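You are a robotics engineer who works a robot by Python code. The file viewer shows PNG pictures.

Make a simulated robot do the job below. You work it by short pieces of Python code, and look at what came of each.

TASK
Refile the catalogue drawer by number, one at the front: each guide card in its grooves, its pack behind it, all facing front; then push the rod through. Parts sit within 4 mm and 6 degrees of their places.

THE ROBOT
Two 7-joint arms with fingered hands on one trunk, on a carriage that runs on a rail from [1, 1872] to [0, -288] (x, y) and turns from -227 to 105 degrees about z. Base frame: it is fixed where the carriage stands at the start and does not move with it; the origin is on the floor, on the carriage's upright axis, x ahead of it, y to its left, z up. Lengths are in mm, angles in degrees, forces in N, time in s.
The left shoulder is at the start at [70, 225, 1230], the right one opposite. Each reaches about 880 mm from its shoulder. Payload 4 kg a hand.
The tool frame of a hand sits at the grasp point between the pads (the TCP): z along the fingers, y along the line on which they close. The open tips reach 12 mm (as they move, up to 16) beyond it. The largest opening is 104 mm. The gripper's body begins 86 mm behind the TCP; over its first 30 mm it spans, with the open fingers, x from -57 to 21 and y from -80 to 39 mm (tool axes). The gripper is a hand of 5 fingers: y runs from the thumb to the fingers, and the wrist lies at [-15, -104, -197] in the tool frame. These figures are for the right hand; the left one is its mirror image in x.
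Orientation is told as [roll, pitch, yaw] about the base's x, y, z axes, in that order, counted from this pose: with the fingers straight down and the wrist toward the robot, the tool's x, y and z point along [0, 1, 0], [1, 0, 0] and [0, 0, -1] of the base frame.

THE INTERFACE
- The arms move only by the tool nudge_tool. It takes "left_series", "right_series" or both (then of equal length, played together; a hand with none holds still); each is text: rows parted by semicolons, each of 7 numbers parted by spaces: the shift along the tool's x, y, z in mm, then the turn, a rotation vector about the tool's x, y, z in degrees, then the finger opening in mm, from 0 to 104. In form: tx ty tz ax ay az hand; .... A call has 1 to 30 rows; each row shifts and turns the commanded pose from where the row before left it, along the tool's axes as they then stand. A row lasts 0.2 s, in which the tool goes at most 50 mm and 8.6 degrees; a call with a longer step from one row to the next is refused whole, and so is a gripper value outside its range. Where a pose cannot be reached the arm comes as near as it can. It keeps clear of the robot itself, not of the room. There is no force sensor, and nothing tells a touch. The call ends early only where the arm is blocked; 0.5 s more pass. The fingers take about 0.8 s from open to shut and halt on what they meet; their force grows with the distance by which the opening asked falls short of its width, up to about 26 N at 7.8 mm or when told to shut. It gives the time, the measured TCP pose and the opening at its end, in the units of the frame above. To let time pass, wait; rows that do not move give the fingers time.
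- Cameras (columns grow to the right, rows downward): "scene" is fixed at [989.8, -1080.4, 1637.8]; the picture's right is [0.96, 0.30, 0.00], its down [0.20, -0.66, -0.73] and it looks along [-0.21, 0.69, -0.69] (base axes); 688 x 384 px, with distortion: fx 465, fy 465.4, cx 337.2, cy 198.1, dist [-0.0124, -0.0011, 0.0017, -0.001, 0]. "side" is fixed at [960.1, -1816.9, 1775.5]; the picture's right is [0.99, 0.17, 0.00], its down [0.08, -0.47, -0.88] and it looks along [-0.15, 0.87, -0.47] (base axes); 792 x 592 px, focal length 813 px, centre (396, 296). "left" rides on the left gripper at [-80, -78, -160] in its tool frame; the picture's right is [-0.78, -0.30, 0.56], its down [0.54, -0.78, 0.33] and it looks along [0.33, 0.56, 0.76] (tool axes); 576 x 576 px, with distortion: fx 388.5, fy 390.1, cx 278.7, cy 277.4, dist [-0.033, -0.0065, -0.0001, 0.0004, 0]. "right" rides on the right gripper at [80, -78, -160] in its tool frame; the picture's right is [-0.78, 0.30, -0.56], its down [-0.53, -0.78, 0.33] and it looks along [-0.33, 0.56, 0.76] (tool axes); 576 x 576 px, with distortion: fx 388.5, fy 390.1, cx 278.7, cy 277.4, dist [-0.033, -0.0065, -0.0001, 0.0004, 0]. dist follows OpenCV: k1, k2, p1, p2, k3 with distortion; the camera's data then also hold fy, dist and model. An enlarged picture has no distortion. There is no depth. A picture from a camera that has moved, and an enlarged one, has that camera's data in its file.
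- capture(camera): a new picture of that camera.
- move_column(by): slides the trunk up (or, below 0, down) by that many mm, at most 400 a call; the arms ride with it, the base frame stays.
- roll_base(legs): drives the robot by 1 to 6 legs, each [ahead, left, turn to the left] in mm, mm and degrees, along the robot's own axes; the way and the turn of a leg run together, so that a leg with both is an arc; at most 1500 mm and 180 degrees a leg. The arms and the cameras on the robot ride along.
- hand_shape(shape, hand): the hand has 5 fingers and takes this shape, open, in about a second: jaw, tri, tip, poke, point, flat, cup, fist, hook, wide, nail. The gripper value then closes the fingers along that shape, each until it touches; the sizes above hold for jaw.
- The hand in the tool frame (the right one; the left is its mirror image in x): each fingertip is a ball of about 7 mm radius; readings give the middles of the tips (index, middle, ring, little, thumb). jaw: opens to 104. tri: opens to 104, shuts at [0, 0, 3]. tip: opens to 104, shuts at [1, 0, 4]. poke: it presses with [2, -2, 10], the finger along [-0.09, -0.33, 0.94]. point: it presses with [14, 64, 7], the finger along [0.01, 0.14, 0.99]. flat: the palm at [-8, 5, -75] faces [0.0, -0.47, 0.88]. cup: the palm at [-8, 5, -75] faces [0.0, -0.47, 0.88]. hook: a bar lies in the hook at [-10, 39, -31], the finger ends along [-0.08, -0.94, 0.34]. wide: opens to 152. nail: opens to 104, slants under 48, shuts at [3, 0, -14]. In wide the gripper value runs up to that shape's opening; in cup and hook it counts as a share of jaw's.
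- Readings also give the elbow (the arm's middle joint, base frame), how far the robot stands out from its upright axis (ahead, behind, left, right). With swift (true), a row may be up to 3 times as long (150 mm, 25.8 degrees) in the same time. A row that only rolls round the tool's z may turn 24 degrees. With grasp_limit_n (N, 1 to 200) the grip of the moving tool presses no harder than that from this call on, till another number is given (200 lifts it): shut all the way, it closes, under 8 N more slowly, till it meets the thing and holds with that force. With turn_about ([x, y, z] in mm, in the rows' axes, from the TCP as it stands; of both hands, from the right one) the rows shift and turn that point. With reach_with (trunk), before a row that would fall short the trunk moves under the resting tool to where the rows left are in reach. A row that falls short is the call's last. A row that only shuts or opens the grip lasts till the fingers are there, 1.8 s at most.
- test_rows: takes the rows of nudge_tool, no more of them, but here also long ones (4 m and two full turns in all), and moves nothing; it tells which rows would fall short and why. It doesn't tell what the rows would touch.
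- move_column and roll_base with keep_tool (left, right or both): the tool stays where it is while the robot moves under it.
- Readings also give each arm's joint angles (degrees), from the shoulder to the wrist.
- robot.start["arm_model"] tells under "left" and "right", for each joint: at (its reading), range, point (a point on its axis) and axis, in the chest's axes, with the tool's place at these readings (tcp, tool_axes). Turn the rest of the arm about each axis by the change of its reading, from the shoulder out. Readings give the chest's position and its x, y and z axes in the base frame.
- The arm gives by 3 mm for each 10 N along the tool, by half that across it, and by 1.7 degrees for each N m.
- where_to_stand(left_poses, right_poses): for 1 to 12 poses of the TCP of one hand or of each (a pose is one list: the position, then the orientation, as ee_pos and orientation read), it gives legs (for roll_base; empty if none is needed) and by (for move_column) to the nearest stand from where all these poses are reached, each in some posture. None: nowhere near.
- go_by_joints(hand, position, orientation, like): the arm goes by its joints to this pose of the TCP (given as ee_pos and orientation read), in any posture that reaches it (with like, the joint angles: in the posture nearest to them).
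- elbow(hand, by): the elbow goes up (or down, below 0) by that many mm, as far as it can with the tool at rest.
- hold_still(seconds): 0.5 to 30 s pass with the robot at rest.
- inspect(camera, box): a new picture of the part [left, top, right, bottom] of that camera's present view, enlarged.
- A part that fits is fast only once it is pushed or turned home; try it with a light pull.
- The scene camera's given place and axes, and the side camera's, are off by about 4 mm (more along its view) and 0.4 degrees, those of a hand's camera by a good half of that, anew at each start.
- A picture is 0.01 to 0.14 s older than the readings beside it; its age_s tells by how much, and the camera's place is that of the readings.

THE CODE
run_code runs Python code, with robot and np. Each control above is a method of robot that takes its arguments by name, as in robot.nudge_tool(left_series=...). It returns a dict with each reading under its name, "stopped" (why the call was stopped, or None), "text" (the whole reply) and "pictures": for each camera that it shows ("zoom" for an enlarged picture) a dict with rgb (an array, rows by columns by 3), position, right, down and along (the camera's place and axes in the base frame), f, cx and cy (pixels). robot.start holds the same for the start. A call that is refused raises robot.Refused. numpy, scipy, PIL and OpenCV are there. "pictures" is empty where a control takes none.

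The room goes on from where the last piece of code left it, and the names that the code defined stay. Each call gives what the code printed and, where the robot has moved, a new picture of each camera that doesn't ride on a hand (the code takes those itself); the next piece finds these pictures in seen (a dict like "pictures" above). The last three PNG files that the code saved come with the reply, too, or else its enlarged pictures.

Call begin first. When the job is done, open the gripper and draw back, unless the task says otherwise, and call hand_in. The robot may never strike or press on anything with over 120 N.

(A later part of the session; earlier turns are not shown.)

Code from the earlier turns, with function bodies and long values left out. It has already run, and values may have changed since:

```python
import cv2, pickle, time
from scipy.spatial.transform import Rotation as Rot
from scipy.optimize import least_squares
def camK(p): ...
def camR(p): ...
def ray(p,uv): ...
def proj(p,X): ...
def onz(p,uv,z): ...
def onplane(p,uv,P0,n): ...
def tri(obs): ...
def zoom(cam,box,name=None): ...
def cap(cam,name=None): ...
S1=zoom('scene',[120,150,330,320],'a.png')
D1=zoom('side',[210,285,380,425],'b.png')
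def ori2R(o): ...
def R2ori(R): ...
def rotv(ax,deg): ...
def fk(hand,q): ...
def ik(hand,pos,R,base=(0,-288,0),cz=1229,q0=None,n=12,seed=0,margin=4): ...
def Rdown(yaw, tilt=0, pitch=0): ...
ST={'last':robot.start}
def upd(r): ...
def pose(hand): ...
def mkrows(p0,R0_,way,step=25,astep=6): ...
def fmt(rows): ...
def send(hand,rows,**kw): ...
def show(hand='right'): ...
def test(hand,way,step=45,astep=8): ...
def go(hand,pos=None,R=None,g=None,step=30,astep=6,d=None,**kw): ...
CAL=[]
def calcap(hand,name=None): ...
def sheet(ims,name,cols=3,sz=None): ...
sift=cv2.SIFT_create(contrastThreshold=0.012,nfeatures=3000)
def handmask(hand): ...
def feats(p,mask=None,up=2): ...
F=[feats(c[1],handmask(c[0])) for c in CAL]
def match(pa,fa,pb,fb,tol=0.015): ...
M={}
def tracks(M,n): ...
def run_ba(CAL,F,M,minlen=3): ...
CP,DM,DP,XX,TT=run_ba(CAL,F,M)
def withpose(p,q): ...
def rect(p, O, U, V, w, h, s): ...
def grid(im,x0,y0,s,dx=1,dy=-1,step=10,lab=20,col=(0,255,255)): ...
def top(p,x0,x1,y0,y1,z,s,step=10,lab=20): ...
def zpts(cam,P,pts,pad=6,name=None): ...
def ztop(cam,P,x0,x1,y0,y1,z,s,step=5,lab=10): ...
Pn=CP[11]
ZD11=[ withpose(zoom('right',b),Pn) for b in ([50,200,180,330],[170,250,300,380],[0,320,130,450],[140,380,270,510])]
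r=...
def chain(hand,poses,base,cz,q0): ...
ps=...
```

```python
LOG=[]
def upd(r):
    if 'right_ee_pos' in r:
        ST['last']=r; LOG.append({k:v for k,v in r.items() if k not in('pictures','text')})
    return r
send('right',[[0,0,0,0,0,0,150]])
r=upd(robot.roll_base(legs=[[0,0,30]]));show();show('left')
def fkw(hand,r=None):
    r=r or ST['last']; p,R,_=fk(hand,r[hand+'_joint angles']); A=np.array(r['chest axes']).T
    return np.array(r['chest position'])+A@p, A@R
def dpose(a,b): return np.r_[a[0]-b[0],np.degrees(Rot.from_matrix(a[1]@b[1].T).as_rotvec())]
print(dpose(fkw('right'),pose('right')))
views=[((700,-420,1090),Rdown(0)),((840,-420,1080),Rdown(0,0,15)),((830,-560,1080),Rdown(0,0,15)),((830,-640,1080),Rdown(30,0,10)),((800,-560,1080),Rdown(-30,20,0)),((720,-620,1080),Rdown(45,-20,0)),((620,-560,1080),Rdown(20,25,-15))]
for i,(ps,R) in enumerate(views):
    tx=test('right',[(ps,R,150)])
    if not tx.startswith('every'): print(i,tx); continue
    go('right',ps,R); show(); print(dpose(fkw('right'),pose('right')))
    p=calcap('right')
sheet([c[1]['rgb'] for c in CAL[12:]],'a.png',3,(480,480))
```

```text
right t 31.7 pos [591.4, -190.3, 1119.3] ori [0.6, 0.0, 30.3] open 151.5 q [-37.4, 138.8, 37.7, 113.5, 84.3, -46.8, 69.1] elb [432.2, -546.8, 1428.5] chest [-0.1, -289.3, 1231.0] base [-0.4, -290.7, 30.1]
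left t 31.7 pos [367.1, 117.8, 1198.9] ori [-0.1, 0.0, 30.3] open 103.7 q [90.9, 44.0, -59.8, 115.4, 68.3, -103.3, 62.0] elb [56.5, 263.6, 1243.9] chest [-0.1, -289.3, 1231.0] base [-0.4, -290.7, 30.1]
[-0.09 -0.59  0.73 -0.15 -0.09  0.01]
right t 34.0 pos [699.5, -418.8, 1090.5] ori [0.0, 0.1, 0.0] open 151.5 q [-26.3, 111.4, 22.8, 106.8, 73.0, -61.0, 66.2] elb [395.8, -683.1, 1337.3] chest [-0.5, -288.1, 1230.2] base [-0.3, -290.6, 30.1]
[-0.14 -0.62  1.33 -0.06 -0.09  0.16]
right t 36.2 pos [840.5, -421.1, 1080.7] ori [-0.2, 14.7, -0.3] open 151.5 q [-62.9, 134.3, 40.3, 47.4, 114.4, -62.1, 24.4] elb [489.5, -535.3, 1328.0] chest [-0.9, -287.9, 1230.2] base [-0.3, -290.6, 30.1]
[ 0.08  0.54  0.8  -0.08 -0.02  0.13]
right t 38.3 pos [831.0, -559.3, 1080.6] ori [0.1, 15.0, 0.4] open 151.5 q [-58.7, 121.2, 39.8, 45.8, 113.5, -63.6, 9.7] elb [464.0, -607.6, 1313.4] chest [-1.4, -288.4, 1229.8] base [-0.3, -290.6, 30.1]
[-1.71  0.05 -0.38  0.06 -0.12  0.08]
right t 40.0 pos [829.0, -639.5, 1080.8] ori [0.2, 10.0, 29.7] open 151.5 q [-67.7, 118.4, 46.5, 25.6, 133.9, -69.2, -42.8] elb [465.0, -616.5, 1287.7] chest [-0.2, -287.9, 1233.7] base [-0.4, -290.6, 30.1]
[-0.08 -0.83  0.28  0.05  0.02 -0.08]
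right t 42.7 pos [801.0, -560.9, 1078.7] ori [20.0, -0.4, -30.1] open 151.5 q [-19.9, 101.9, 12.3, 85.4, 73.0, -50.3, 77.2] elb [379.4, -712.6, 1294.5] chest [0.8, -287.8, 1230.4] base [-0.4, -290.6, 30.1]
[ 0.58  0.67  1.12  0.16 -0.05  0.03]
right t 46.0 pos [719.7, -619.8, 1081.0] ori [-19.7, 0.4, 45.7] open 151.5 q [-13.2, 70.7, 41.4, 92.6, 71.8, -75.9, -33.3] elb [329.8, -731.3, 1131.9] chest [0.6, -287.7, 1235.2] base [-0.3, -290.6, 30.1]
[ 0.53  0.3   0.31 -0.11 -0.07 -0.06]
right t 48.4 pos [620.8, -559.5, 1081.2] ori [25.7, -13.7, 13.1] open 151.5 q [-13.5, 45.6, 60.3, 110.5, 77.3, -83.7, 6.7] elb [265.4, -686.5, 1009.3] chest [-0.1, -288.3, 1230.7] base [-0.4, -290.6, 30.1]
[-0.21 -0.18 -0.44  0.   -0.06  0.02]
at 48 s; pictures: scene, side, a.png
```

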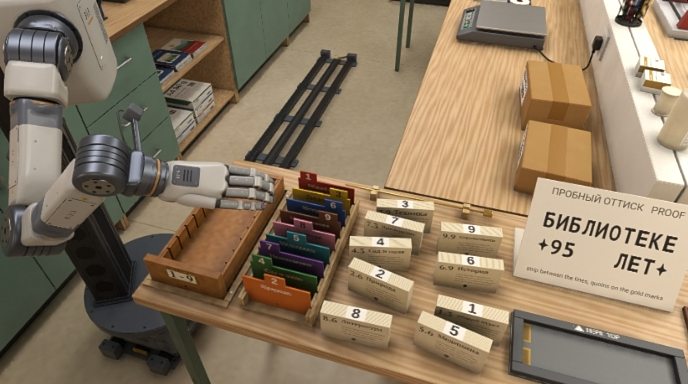

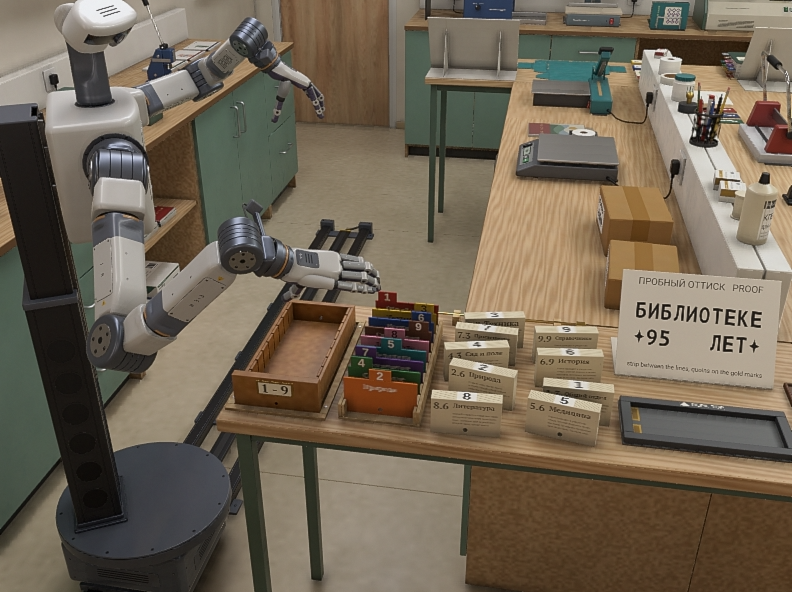

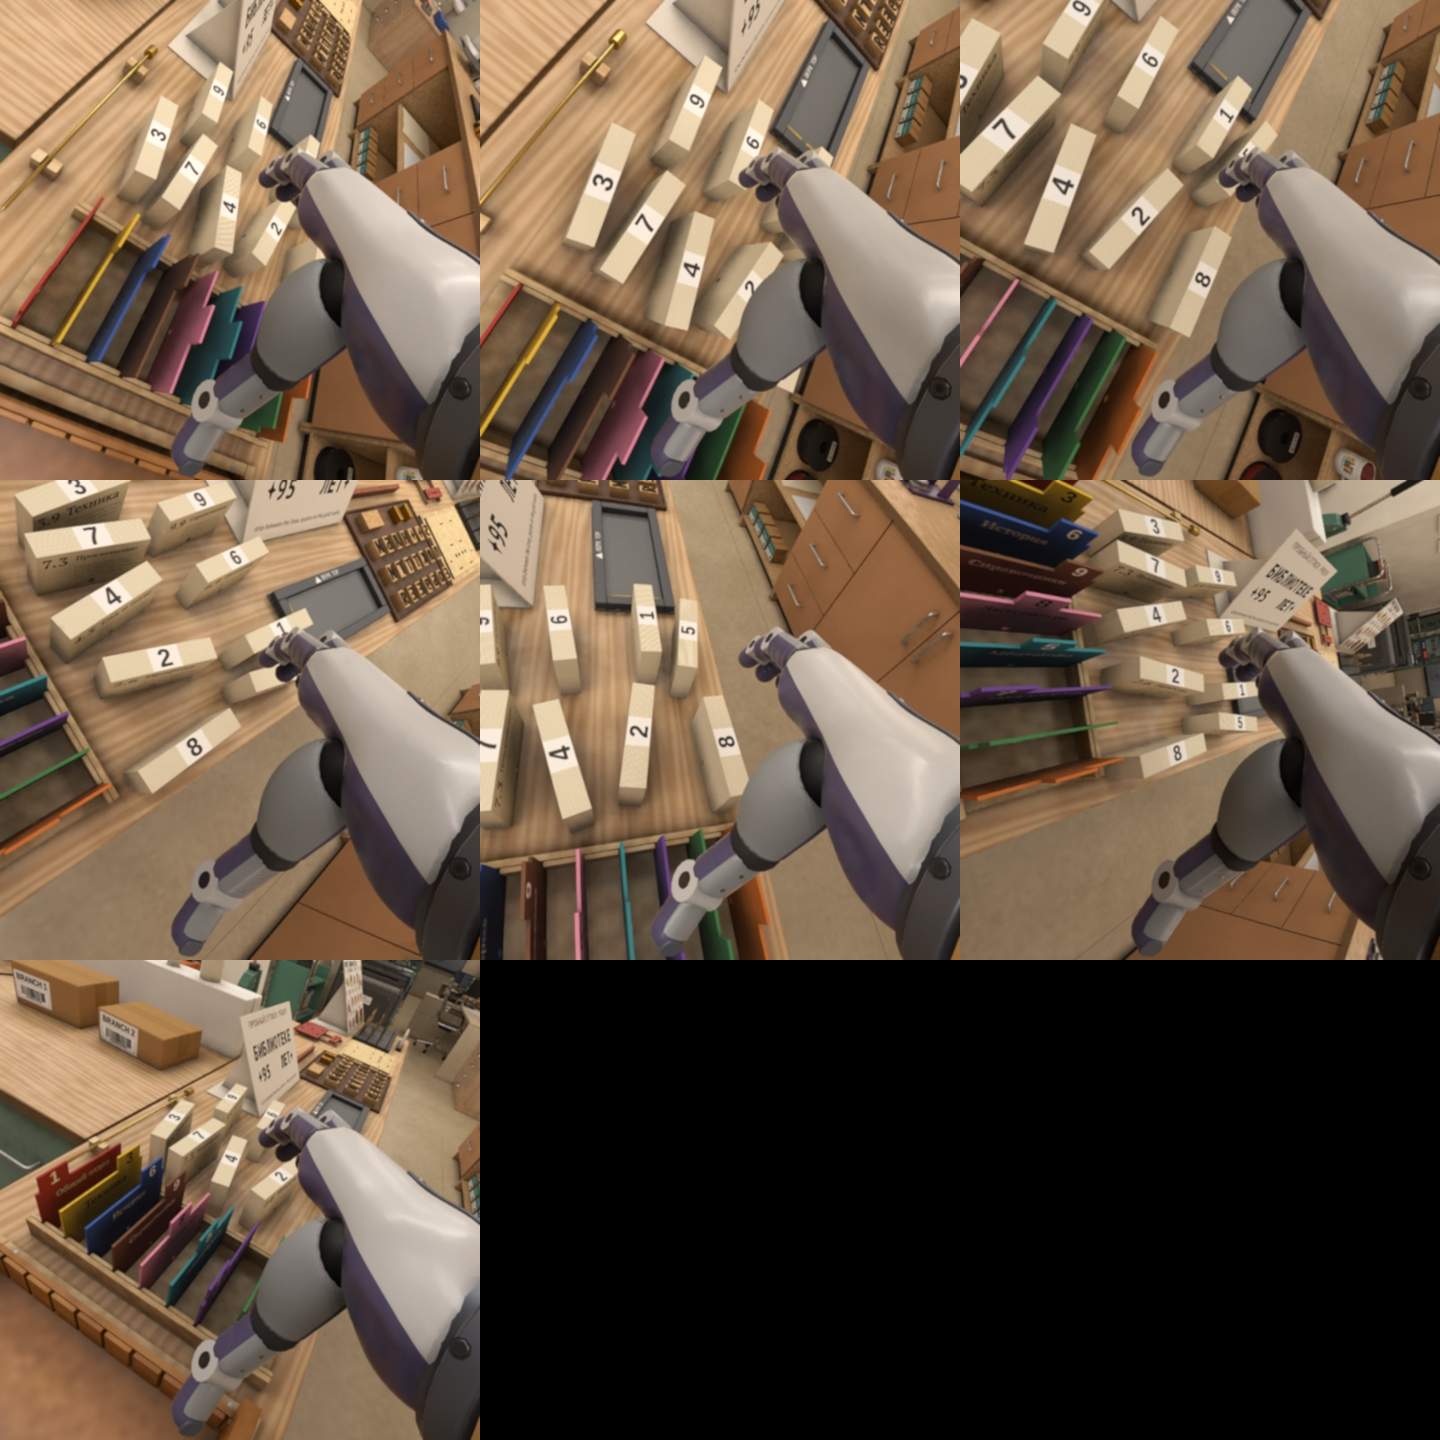

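```python
def handmask(hand):
    m=np.full((576,576),255,np.uint8)
    poly=np.array([(275,245),(305,205),(330,180),(380,175),(430,185),(576,290),(576,576),(490,576),(410,440),(330,490),(260,576),(195,576),(198,490),(205,455),(275,385),(310,330),(330,300),(280,275)])
    if hand=='left': poly=poly.copy(); poly[:,0]=558-poly[:,0]; poly[:,0]=np.clip(poly[:,0],0,576)
    cv2.fillPoly(m,[poly.astype(np.int32)],0); return m
ZS=[('scene',zoom('scene',b),None) for b in ([280,170,520,384],[400,150,688,384])]+[('side',zoom('side',b),None) for b in ([330,270,640,470],)]
ZS+=[('scene',S1,None),('side',D1,None)]
ALL=CAL+ZS
F=F[:12]+[feats(c[1],handmask(c[0]) if c[0] in('left','right') else None) for c in ALL[12:]]
for a in range(len(ALL)):
    for b in range(max(a+1,12),len(ALL)):
        if ALL[a][0]==ALL[b][0] and ALL[a][0] in('scene','side'): continue
        M[a,b]=match(ALL[a][1],F[a],ALL[b][1],F[b],tol=0.02)
print(np.array([[len(M.get((a,b),[])) for b in range(12,len(ALL))] for a in range(len(ALL))]))
CP,DM,DP,XX,TT=run_ba(ALL,F,M)
print([sum(any(a==k for a,_ in t) for t in TT) for k in range(len(ALL))])
```

```text
[[ 44  30  62  54  74  56  66   9  11  10   8   3]
 [ 24  14  16 109  39 167 446  14   5   3   9   0]
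 [ 75  20   5   3   9   7  24   9   7   5   2   1]
 [ 99  30  32  34  25  17  83  15   6   4   9   1]
 [154  63  31   3  34  17  21  11   3   3   9   0]
 [254  81  70  16  70  16  59   8   7   4   3   2]
 [248  60  23  47  20  28  90  13  10   3   1   0]
 [ 22  12   5  47  10 191 460   4   3   4   4   2]
 [  4   2   1   2   0  23 195   4   3   0   6   7]
 [  3   2   1   7   3  11  68   7   8   5   7  11]
 [  2   3   1   3   1   8  78   4   1   1   8   5]
 [  0   1   0   2   3  13  74   4   4   2   9   3]
 [  0 168  59  27  60  17  29  10   7   8   3   4]
 [  0   0 123  39  90  12  21  15  20   8   3   0]
 [  0   0   0  92 230  20  28  28  20   7   8   0]
 [  0   0   0   0 159  79  77  25  20   6   8   1]
 [  0   0   0   0   0  51  37  14  10   3   8   0]
 [  0   0   0   0   0   0 295  10   7   2   4   4]
 [  0   0   0   0   0   0   0   3   4   4   3   3]
 [  0   0   0   0   0   0   0   0   0 164   0  24]
 [  0   0   0   0   0   0   0   0   0 116   0   2]
 [  0   0   0   0   0   0   0   0   0   0  58   0]
 [  0   0   0   0   0   0   0   0   0   0   0  41]
 [  0   0   0   0   0   0   0   0   0   0   0   0]]
pts 1204 obs 4671 median px 0.1989046385254408 inl 0.9216441875401413
[[-1.    2.04 -1.71 -0.03 -0.1  -0.28]
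 [-0.26  0.6  -0.7  -0.11 -0.04  0.15]
 [-2.38 -3.38 -3.96  0.35 -0.43  0.19]
 [ 0.6   1.1  -1.1  -0.13 -0.21 -0.02]]
[[-0.37  0.26  0.06  0.09  0.06  0.02]
 [-0.7   0.51  0.6  -0.13 -0.07 -0.1 ]
 [ 0.34 -0.2  -0.13 -0.12 -0.07  0.02]
 [-0.3  -0.8  -0.1   0.04  0.08 -0.04]
 [ 0.02 -0.58  0.25  0.03  0.03  0.03]
 [ 0.03  0.46  0.84 -0.02  0.05  0.05]
 [ 0.16  0.3  -0.65 -0.06  0.   -0.01]
 [-0.24  0.02 -0.78  0.13 -0.01 -0.08]
 [ 0.28  0.35 -0.13  0.04  0.14  0.02]
 [ 2.13 -0.57 -0.48  0.01  0.01  0.1 ]
 [ 0.15 -0.18  0.76 -0.07 -0.06  0.04]
 [-0.17  0.53 -0.91 -0.03 -0.03 -0.04]
 [-0.21  1.16 -0.64  0.08 -0.06 -0.06]
 [ 0.35 -1.14  0.22  0.05 -0.05 -0.07]
 [-0.17 -0.37  0.28  0.02 -0.08  0.03]
 [-0.77  1.04  0.58 -0.09 -0.01 -0.01]
 [ 0.54 -0.66 -0.1  -0.06 -0.04  0.1 ]
 [-0.37 -0.07  0.26  0.01  0.05  0.01]
 [-0.8   0.21 -0.19  0.05  0.02 -0.06]
 [ 0.    0.   -0.   -0.    0.   -0.  ]
 [-0.    0.    0.   -0.   -0.    0.  ]
 [ 0.   -0.   -0.    0.    0.   -0.  ]
 [-0.   -0.   -0.    0.   -0.    0.  ]
 [-0.    0.   -0.   -0.   -0.   -0.  ]]
[211, 387, 111, 296, 156, 272, 366, 363, 282, 148, 170, 196, 228, 115, 92, 181, 126, 210, 476, 96, 71, 61, 42, 15]
at 48 s; pictures: 105_zoom.png, 106_zoom.png, 107_zoom.png
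```

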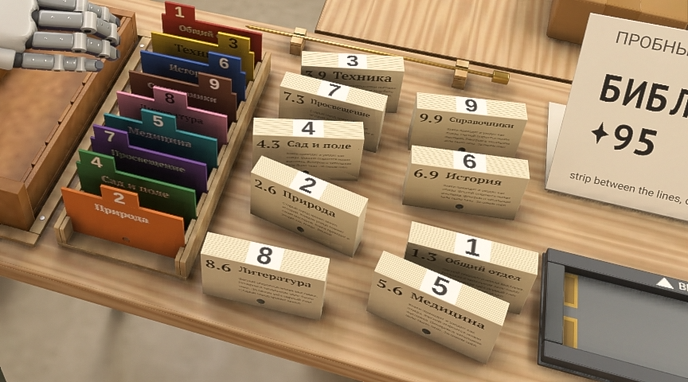

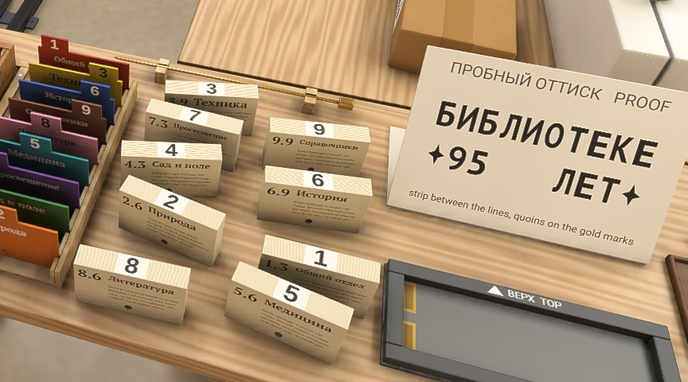

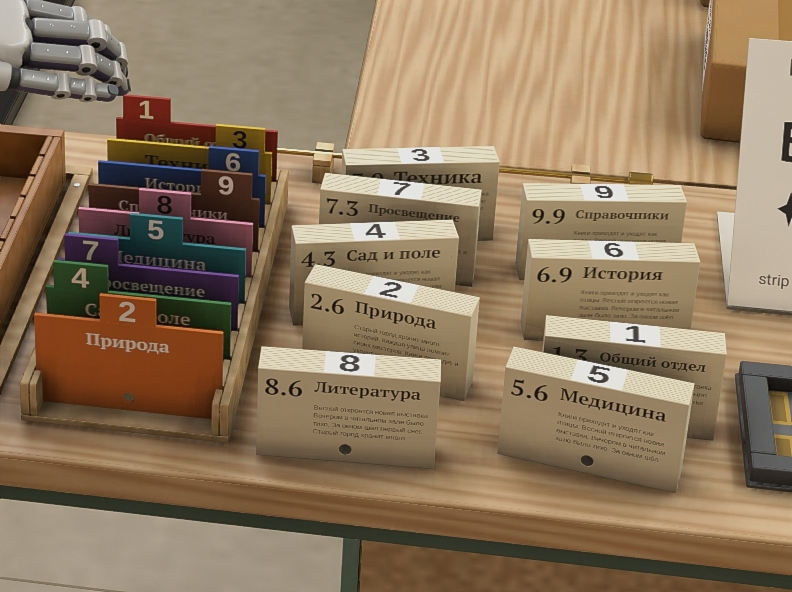

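```python
SC=CP[19];SD=CP[21]
sheet([top(CP[k],800,1160,-680,-300,936,2) for k in (19,21,14,16)],'a.png',2)
sel=(XX[:,0]>820)&(XX[:,0]<1140)&(XX[:,1]>-660)&(XX[:,1]<-320)&(XX[:,2]>925)&(XX[:,2]<945)
print(np.percentile(XX[sel,2],[10,25,50,75,90]))
sel=(XX[:,0]>420)&(XX[:,0]<1140)&(XX[:,1]>-660)&(XX[:,1]<-230)&(XX[:,2]>850)&(XX[:,2]<875)
print(np.histogram(XX[sel,2],bins=np.arange(850,876,1)))
```

```text
[932.05 933.88 935.35 935.94 937.66]
(array([ 0,  1,  0,  0,  0,  3,  2,  4,  4, 21, 29, 21,  8,  7, 10, 10, 12,  7,  9,  3,  3,  2,  2,  1,  4]), array([850, 851, 852, 853, 854, 855, 856, 857, 858, 859, 860, 861, 862, 863, 864, 865, 866, 867, 868, 869, 870, 871, 872, 873, 874, 875]))
at 48 s; pictures: a.png
```

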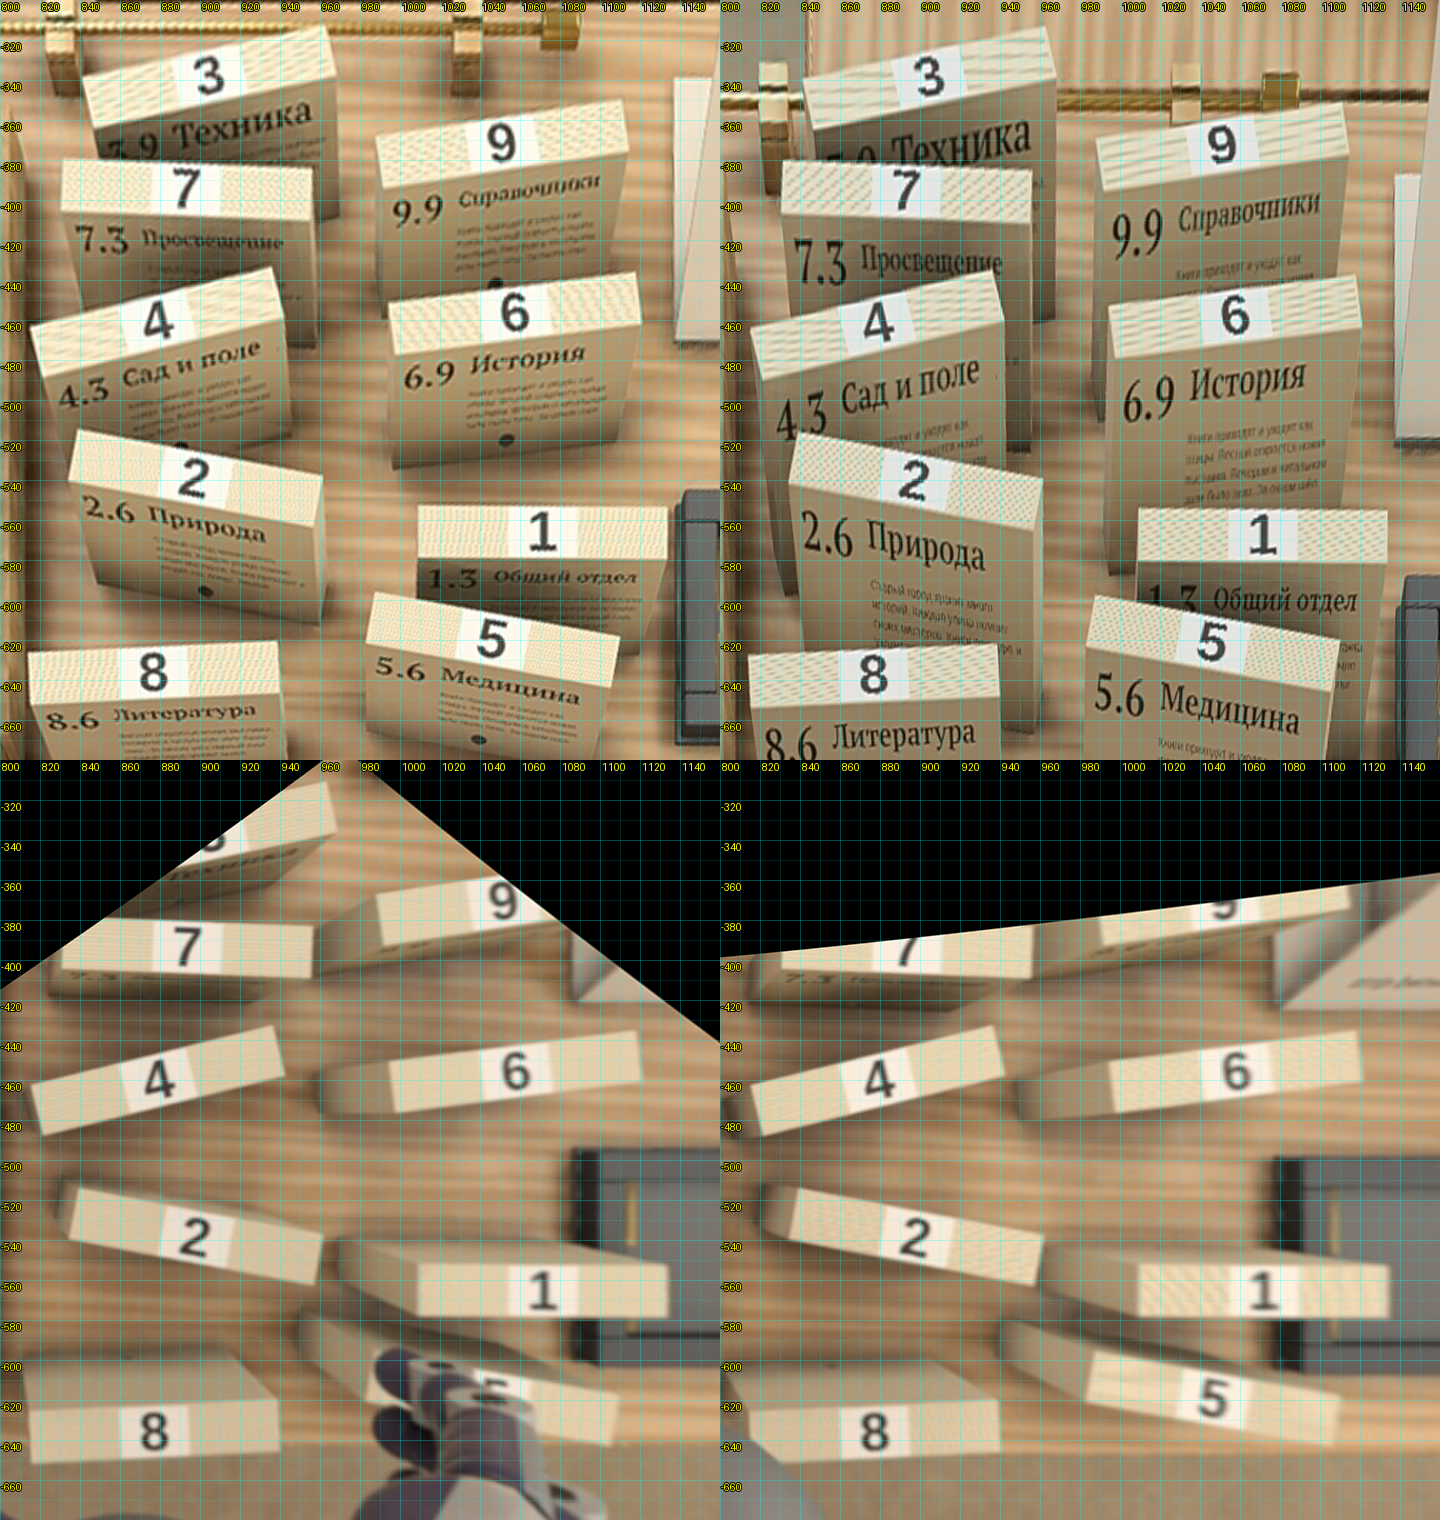

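```python
def front(p,x0,x1,z0,z1,y,s,step=5,lab=10):
    return grid(rect(p,(x0,y,z1),(1,0,0),(0,0,-1),x1-x0,z1-z0,s),x0,z1,s,1,-1,step,lab)
def fixedP(cam):
    return withpose(robot.start['pictures'][cam],SC if cam=='scene' else SD)
PSC,PSD=fixedP('scene'),fixedP('side')
def zfront(cam,P,x0,x1,z0,z1,y,s,**k):
    return front(zpts(cam,P,[(x,y,z) for x in(x0,x1) for z in (z0,z1)],pad=2),x0,x1,z0,z1,y,s,**k)
sheet([zfront('scene',PSC,630,800,855,975,-622,4),zfront('side',PSD,630,800,855,975,-622,4),zfront('scene',PSC,440,610,855,975,-637,4),zfront('side',PSD,440,610,855,975,-637,4)],'a.png',2)
sheet([top(CP[k],620,820,-650,-300,z,2.4) for k,z in ((1,950),(5,950),(7,950))],'b.png',3)
```

```text
at 48 s; pictures: a.png, b.png
```

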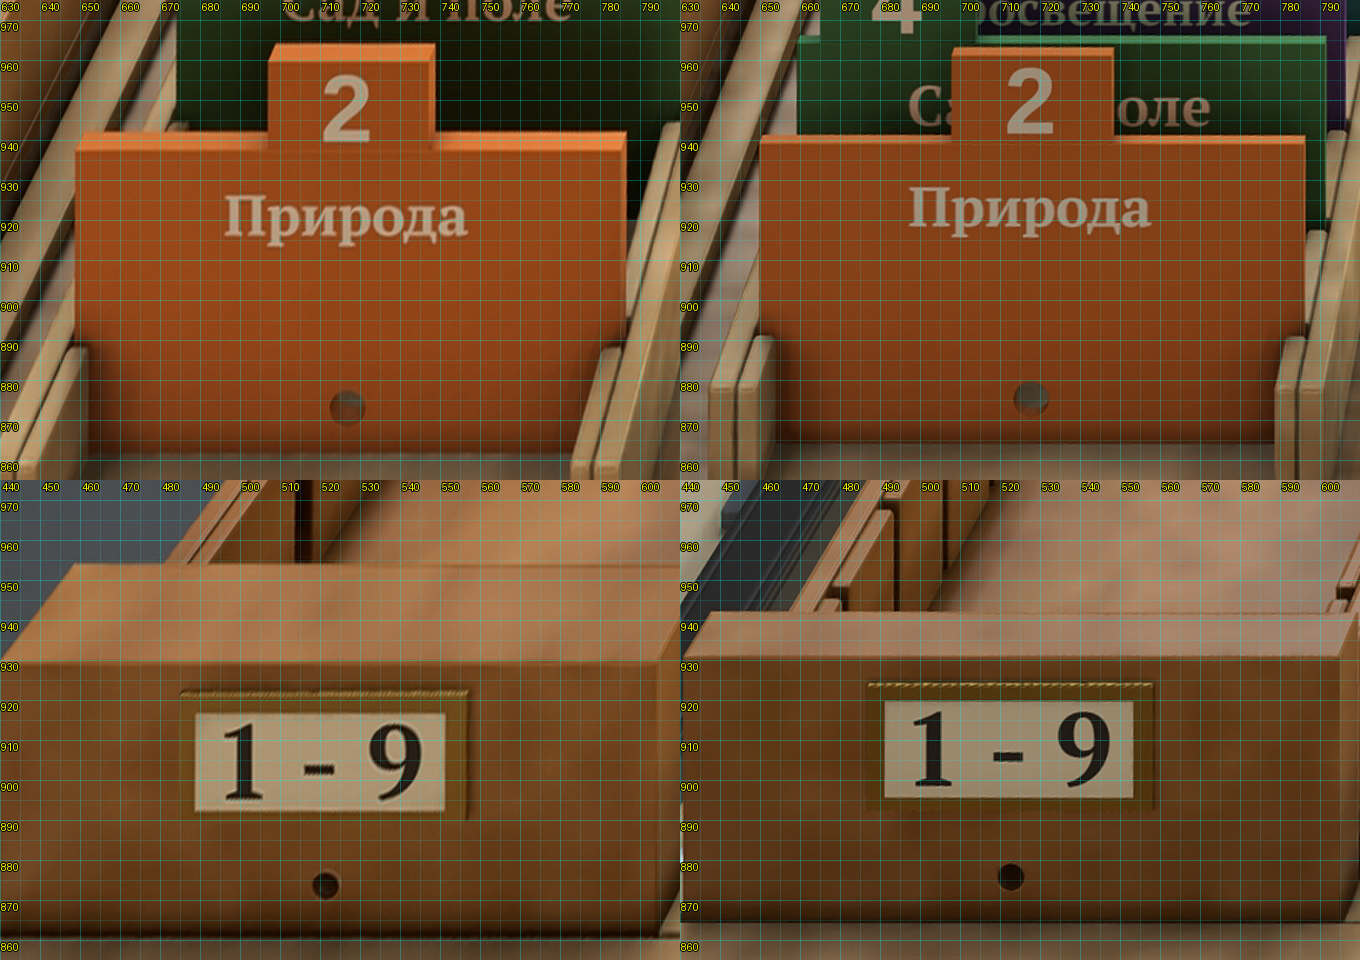

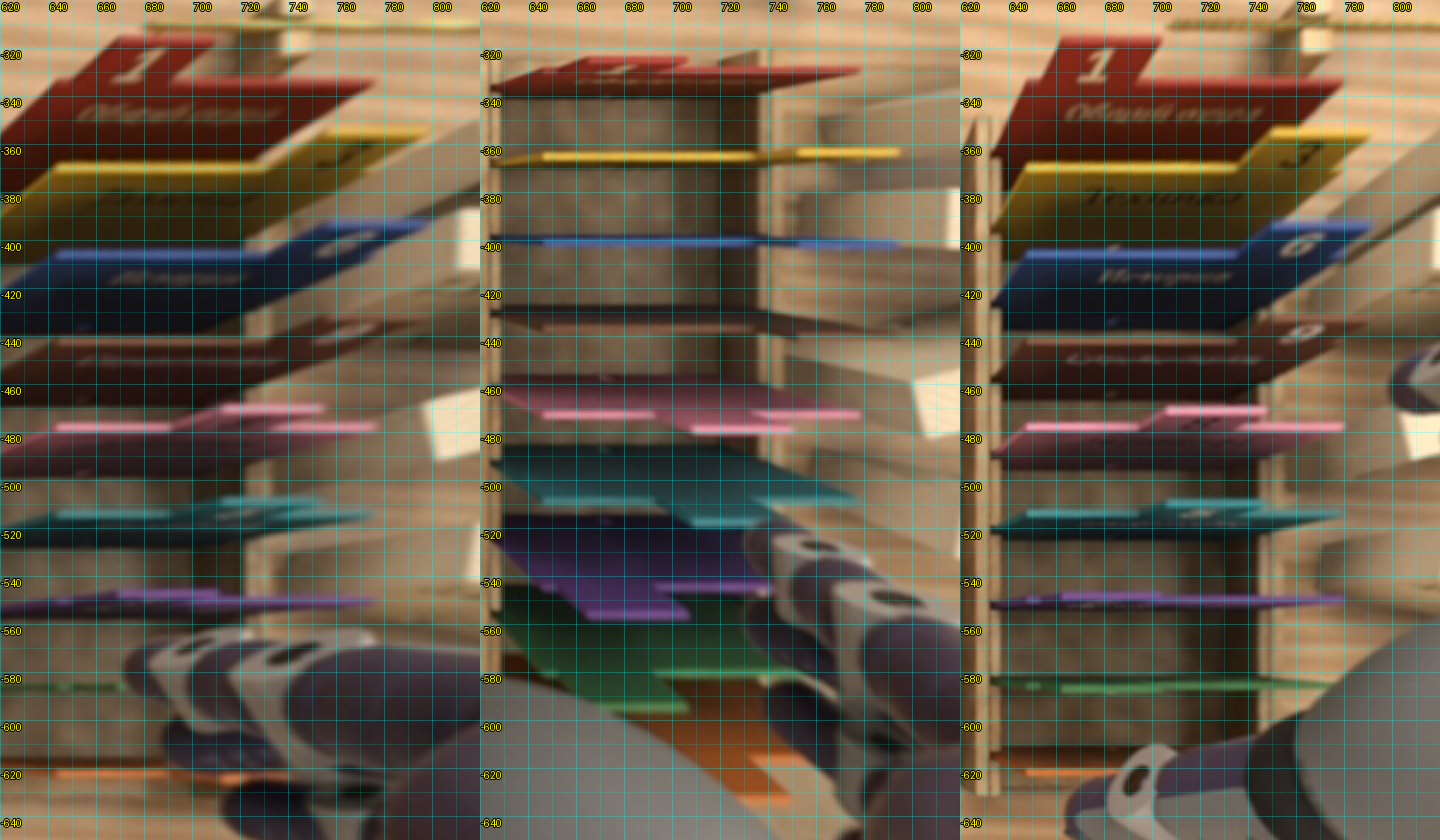

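```python
MOUNT={}
def mount_from(hand):
    Ts=[];Rs=[]
    for c,p in zip(CAL,CP):
        if c[0]!=hand: continue
        pp,RR=c[2]; Ts.append((p['position']-pp)@RR); Rs.append((camR(p)@RR).T)
    print(hand,np.mean(Ts,0),np.std(Ts,0)); Rm=Rot.from_matrix(np.array(Rs)).mean()
    print(np.degrees((Rot.from_matrix(np.array(Rs))*Rm.inv()).as_rotvec()).std(0))
    MOUNT[hand]=(np.mean(Ts,0),Rm.as_matrix())
mount_from('right');mount_from('left')
def cam_at(p,hand,T):
    t,Rm=MOUNT[hand]; p=dict(p); p['position']=T[0]+T[1]@t; Rc=(T[1]@Rm).T; p['right'],p['down'],p['along']=Rc; return p
def tool_of(p,hand):
    t,Rm=MOUNT[hand]; R=camR(p).T@Rm.T; return p['position']-R@t,R
def mean_pose(Ts,w=None):
    return np.average([t[0] for t in Ts],0,weights=w),Rot.from_matrix(np.array([t[1] for t in Ts])).mean(w).as_matrix()
go('right',(520,-480,1080),Rdown(0));show()
p=calcap('right','a.png')
```

```text
right [  81.17  -80.72 -160.27] [0.68 0.8  0.71]
[0.08 0.1  0.07]
left [ -81.42  -78.77 -159.34] [0.69 0.07 0.16]
[0.01 0.   0.02]
right t 50.1 pos [518.9, -480.5, 1078.6] ori [0.1, -0.1, 0.0] open 151.5 q [-22.0, 63.5, 48.0, 142.8, 57.5, -104.6, 53.2] elb [296.6, -735.5, 1100.8] chest [0.3, -287.6, 1230.9] base [-0.4, -290.6, 30.1]
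at 50 s; pictures: scene, side, a.png
```

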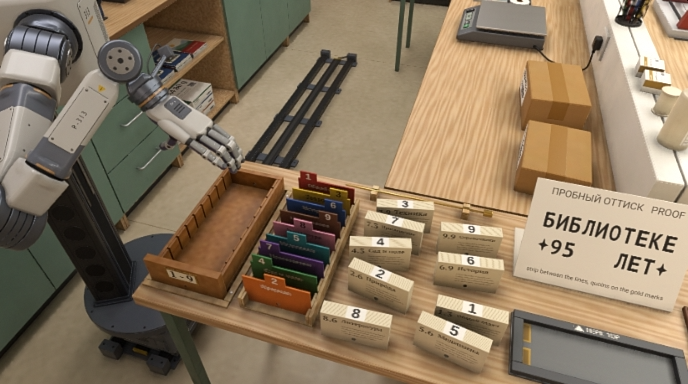

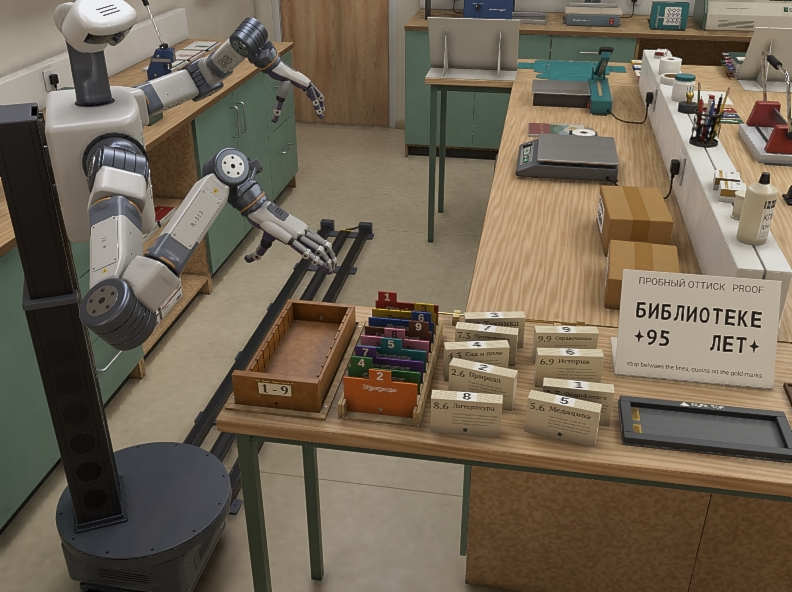

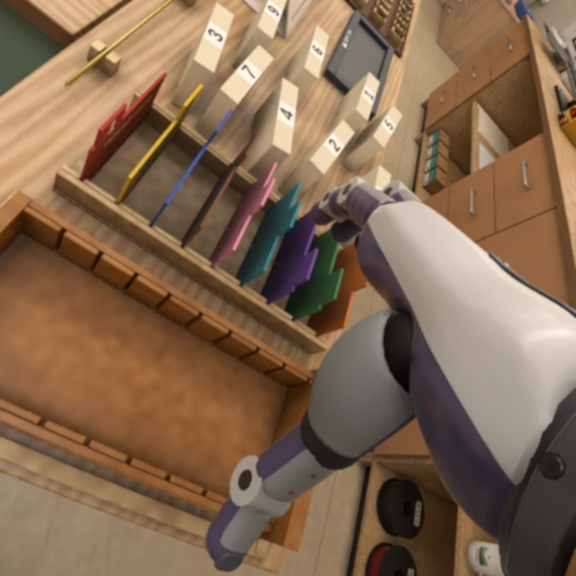

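```python
def buildmap(XX,TT,F,static=True):
    Xs=[];Ds=[];Id=[]
    for k,(X,t) in enumerate(zip(XX,TT)):
        for a,i in t: Xs.append(X);Ds.append(F[a]['d'][i]);Id.append(k)
    return np.array(Xs),np.array(Ds),np.array(Id)
MAP=buildmap(XX,TT,F)
def est_pose(hand):
    return mean_pose([pose(hand),fkw(hand)])
def localize(hand,p=None,verbose=True,movable=False):
    p=p or cap(hand); T=est_pose(hand); p0=cam_at(p,hand,T); f=feats(p,handmask(hand))
    X,D,Id=MAP
    keep=np.ones(len(X),bool) if movable else ~((X[:,0]>635)&(X[:,0]<1145)&(X[:,1]>-670)&(X[:,1]<-230)&(X[:,2]>868)&(X[:,2]<980))
    X,D,Id=X[keep],D[keep],Id[keep]
    R=camR(p0);Xc=(X-p0['position'])@R.T; ok=Xc[:,2]>100; X,D,Id,Xc=X[ok],D[ok],Id[ok],Xc[ok]; n=Xc[:,:2]/Xc[:,2:]
    from scipy.spatial import cKDTree
    tr=cKDTree(f['n']); best={}
    for k,l in enumerate(tr.query_ball_point(n,5/388)):
        for j in l:
            dd=np.linalg.norm(D[k]-f['d'][j])
            if dd<0.42 and dd<best.get(Id[k],(9,))[0]: best[Id[k]]=(dd,k,j)
    if len(best)<6:
        print('localize: few',len(best)); return p0
    K=[b[1] for b in best.values()];J=[b[2] for b in best.values()]
    def mk(x): return Rot.from_rotvec(np.radians(x[3:])).as_matrix(),p0['position']+x[:3]
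    def res(x):
        dR,P=mk(x);Xc=(X[K]-P)@(R@dR.T).T; return ((Xc[:,:2]/Xc[:,2:]-f['n'][J])*388/0.4)
    x=np.zeros(6);w=np.ones(len(K))
    for it in range(8):
        s=least_squares(lambda x:np.r_[(res(x)*w[:,None]).ravel(),x/np.array([.6,.6,.6,.1,.1,.1])],x);x=s.x
        e=np.linalg.norm(res(x),axis=1);w=1/np.sqrt(1+(e/1.5)**2)
    dR,P=mk(x);q=dict(p0);q['position']=P;q['right'],q['down'],q['along']=R@dR.T
    if verbose: print('loc n',len(K),'inl',(e<2.5).sum(),'d',x,'sd',np.sqrt(np.diag(np.linalg.inv(s.jac.T@s.jac))))
    return q
Pn=localize('right',movable=True)
P11=CP[11]
ims=[ztop('right',Pn,x0,x0+40,y0,y0+90,910,8) for y0 in (-450,-630) for x0 in (440,575)]
ims+=[top(withpose(ZD11[k],P11),x0,x0+40,y0,y0+90,910,8,5,10) for k,x0,y0 in ((0,440,-385),(1,575,-385),(2,440,-490),(3,575,-490))]
sheet(ims[:4],'a.png',4);sheet(ims[4:],'b.png',4)
```

```text
loc n 211 inl 151 d [-0.69  0.02  0.14 -0.11  0.03 -0.05] sd [0.09 0.19 0.17 0.03 0.01 0.01]
at 50 s; pictures: a.png, b.png
```

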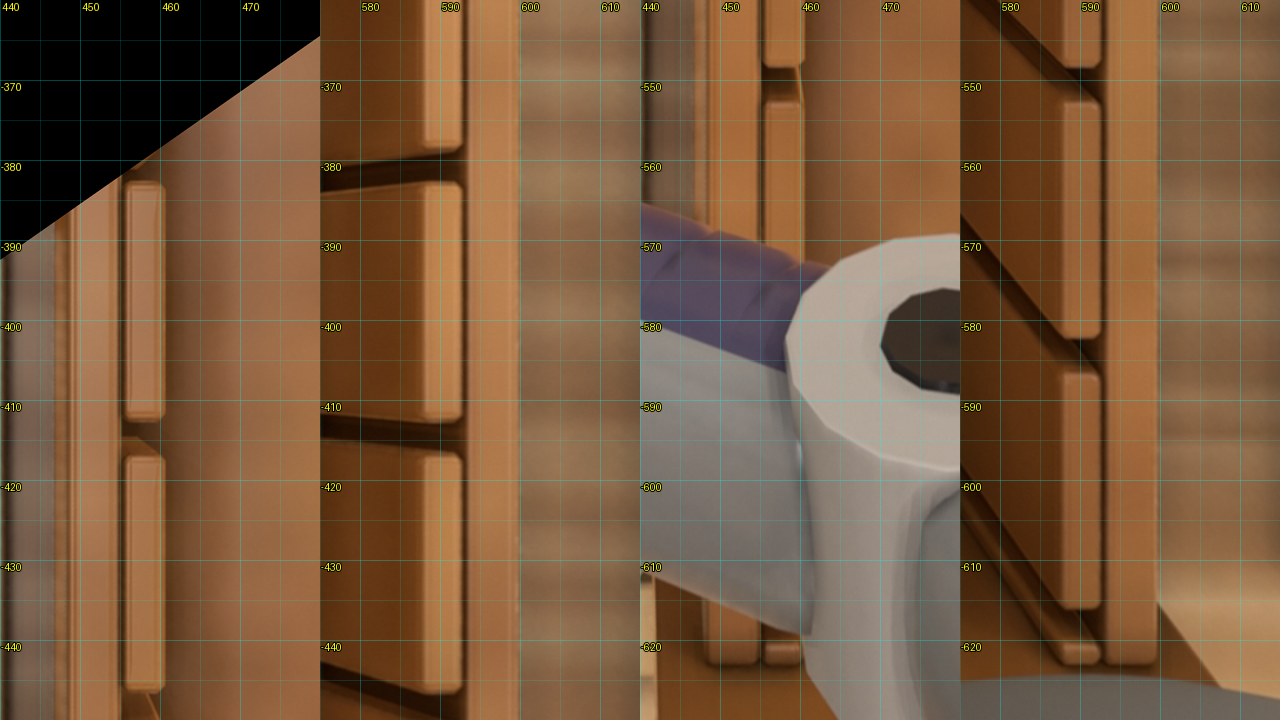

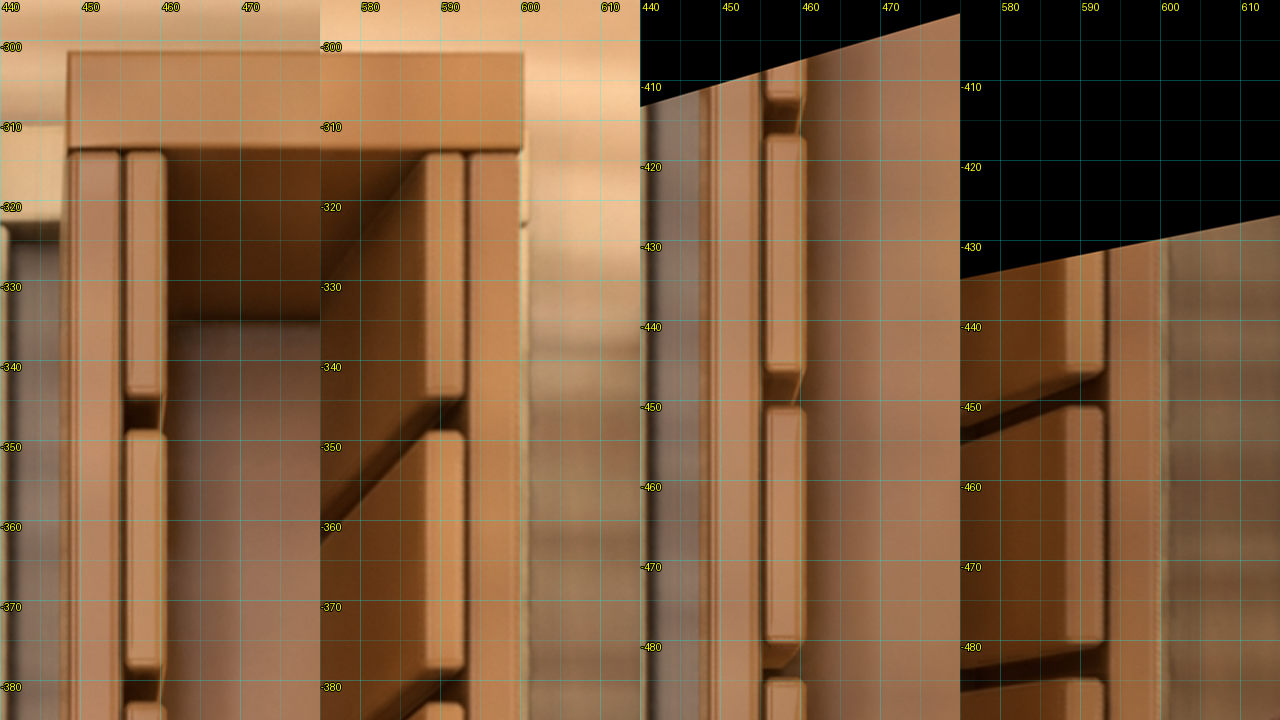

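```python
def zoomshift(cam,box):
    p=cap(cam); z=zoom(cam,box)
    H,W=z['rgb'].shape[:2]; uu,vv=np.meshgrid(np.arange(W),np.arange(H))
    n=np.stack([(uu-z['cx'])/z['f'],(vv-z['cy'])/z['f'],np.ones_like(uu)],-1).reshape(-1,3).astype(float)
    uv=cv2.projectPoints(n,np.zeros(3),np.zeros(3),camK(p),np.array(p.get('dist',np.zeros(5)),float))[0].reshape(H,W,2).astype(np.float32)
    w=cv2.remap(p['rgb'],uv[...,0],uv[...,1],cv2.INTER_CUBIC)
    a=cv2.GaussianBlur(cv2.cvtColor(z['rgb'],cv2.COLOR_RGB2GRAY).astype(np.float32),(0,0),z['f']/p['f']*0.8);b=cv2.cvtColor(w,cv2.COLOR_RGB2GRAY).astype(np.float32)
    Wm=np.eye(2,3,dtype=np.float32);cc,Wm=cv2.findTransformECC(a,b,Wm,cv2.MOTION_TRANSLATION,(3,100,1e-6))
    print(cam,'scale',z['f']/p['f'],'shift in zoom px',Wm[:,2],'in base px',Wm[:,2]/(z['f']/p['f']),cc)
zoomshift('right',[100,100,240,240]);zoomshift('right',[200,20,350,170]);zoomshift('scene',[330,200,480,290]);zoomshift('side',[430,300,600,430])
sheet([ztop('right',Pn,640,800,y0,y0+80,940,6) for y0 in (-420,-500)],'a.png',1)
```

```text
right scale 4.031145431145431 shift in zoom px [-1.5  -1.48] in base px [-0.37 -0.37] 0.9877248209676535
right scale 3.7462033462033464 shift in zoom px [-1.03 -1.23] in base px [-0.27 -0.33] 0.995228004285289
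scene scale 4.245591397849463 shift in zoom px [-1.26 -1.58] in base px [-0.3  -0.37] 0.9870185393834413
side scale 4.553547276527727 shift in zoom px [-1.92 -2.21] in base px [-0.42 -0.48] 0.9634715621606574
at 50 s; pictures: a.png
```

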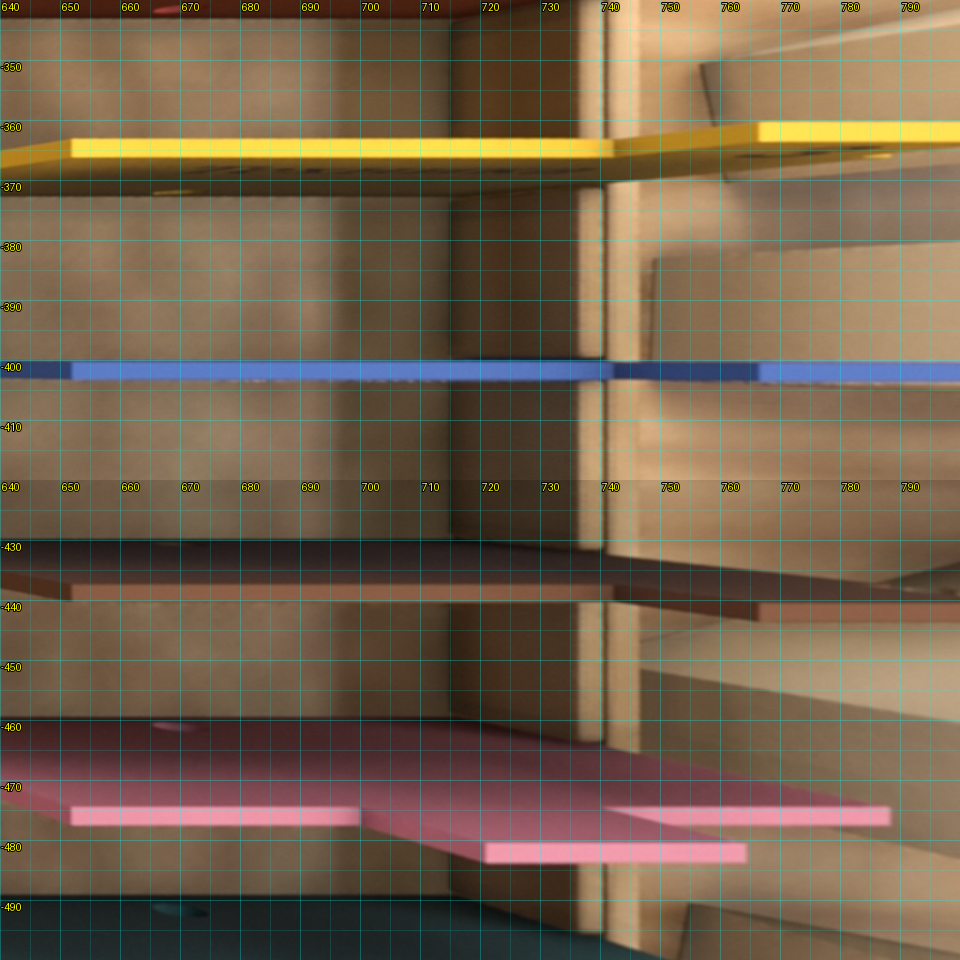

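```python
def camK(p):
    return np.array([[p['f'],0,p['cx']-.5],[0,p.get('fy',p['f']),p['cy']-.5],[0,0,1.]])
def rect(p,O,U,V,w,h,s):
    uu,vv=np.meshgrid((np.arange(int(w*s))+.5)/s,(np.arange(int(h*s))+.5)/s)
    X=np.array(O,float)+uu[...,None]*np.array(U,float)+vv[...,None]*np.array(V,float)
    Xc=(X-p['position'])@camR(p).T; n=Xc[...,:2]/Xc[...,2:]
    d=p.get('dist',None)
    if d is not None:
        r2=(n**2).sum(-1,keepdims=True); x,y=n[...,:1],n[...,1:]
        n=n*(1+d[0]*r2+d[1]*r2**2)+np.concatenate([2*d[2]*x*y+d[3]*(r2+2*x*x),d[2]*(r2+2*y*y)+2*d[3]*x*y],-1)
    mx=(n[...,0]*p['f']+p['cx']-.5).astype(np.float32);my=(n[...,1]*p.get('fy',p['f'])+p['cy']-.5).astype(np.float32)
    return cv2.remap(p['rgb'],mx,my,cv2.INTER_CUBIC)
def feats(p,mask=None):
    g=cv2.cvtColor(p['rgb'],cv2.COLOR_RGB2GRAY)
    k,d=sift.detectAndCompute(g,mask)
    d=np.sqrt(d/ (d.sum(1,keepdims=True)+1e-9))
    uv=np.array([a.pt for a in k])-0.25
    n=cv2.undistortPoints(uv[:,None,:],camK(p),np.array(p.get('dist',np.zeros(5)),float))[:,0]
    return dict(uv=uv,n=n,d=d.astype(np.float32))
ZD19=[zoom('right',b) for b in ([0,380,130,510],[20,190,150,320],[120,430,260,570],[190,310,320,440])]
ZC19=[zoom('right',b) for b in ([60,60,240,240],[160,130,340,310])]
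# a few more map views close to the working poses, at a smaller heading
go('right',(560,-480,1090),Rdown(0))
r=upd(robot.roll_base(legs=[[0,0,-20]]));show()
for ps,R in [((524,-360,1020),Rdown(0)),((524,-560,1020),Rdown(0)),((524,-460,1000),Rdown(0,-20))]:
    tx=test('right',[(ps,R,150)])
    if not tx.startswith('every'): print(tx); continue
    go('right',ps,R); show(); calcap('right')
print(Rdown(0,-20))
sheet([c[1]['rgb'] for c in CAL[19:]],'a.png',2)
```

```text
right t 52.6 pos [461.1, -660.4, 1089.8] ori [0.0, 0.3, -20.0] open 151.5 q [-19.1, 69.8, 43.5, 134.6, 58.8, -99.8, 52.7] elb [143.5, -822.1, 1127.8] chest [-0.3, -286.7, 1231.5] base [2.6, -291.0, 10.2]
right t 55.3 pos [523.4, -360.8, 1021.0] ori [0.1, -0.1, 0.1] open 151.5 q [-52.5, 144.2, 43.7, 126.5, 60.5, -60.2, 107.9] elb [372.6, -642.7, 1391.8] chest [0.6, -286.8, 1231.7] base [2.6, -291.0, 10.1]
right t 57.2 pos [525.9, -558.5, 1018.3] ori [0.2, -0.2, 0.3] open 151.5 q [-27.0, 102.4, 18.2, 129.0, 57.7, -56.9, 68.0] elb [221.8, -814.0, 1294.2] chest [-0.4, -289.4, 1231.1] base [2.6, -291.1, 10.1]
right t 58.5 pos [522.8, -460.4, 1001.3] ori [-20.3, 0.2, -0.5] open 151.5 q [-52.2, 141.9, 36.5, 127.9, 58.1, -72.3, 96.7] elb [366.7, -653.0, 1386.4] chest [0.1, -287.8, 1232.2] base [2.6, -291.0, 10.1]
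[[ 0.    1.    0.  ]
 [ 0.94  0.   -0.34]
 [-0.34  0.   -0.94]]
at 59 s; pictures: scene, side, a.png
```

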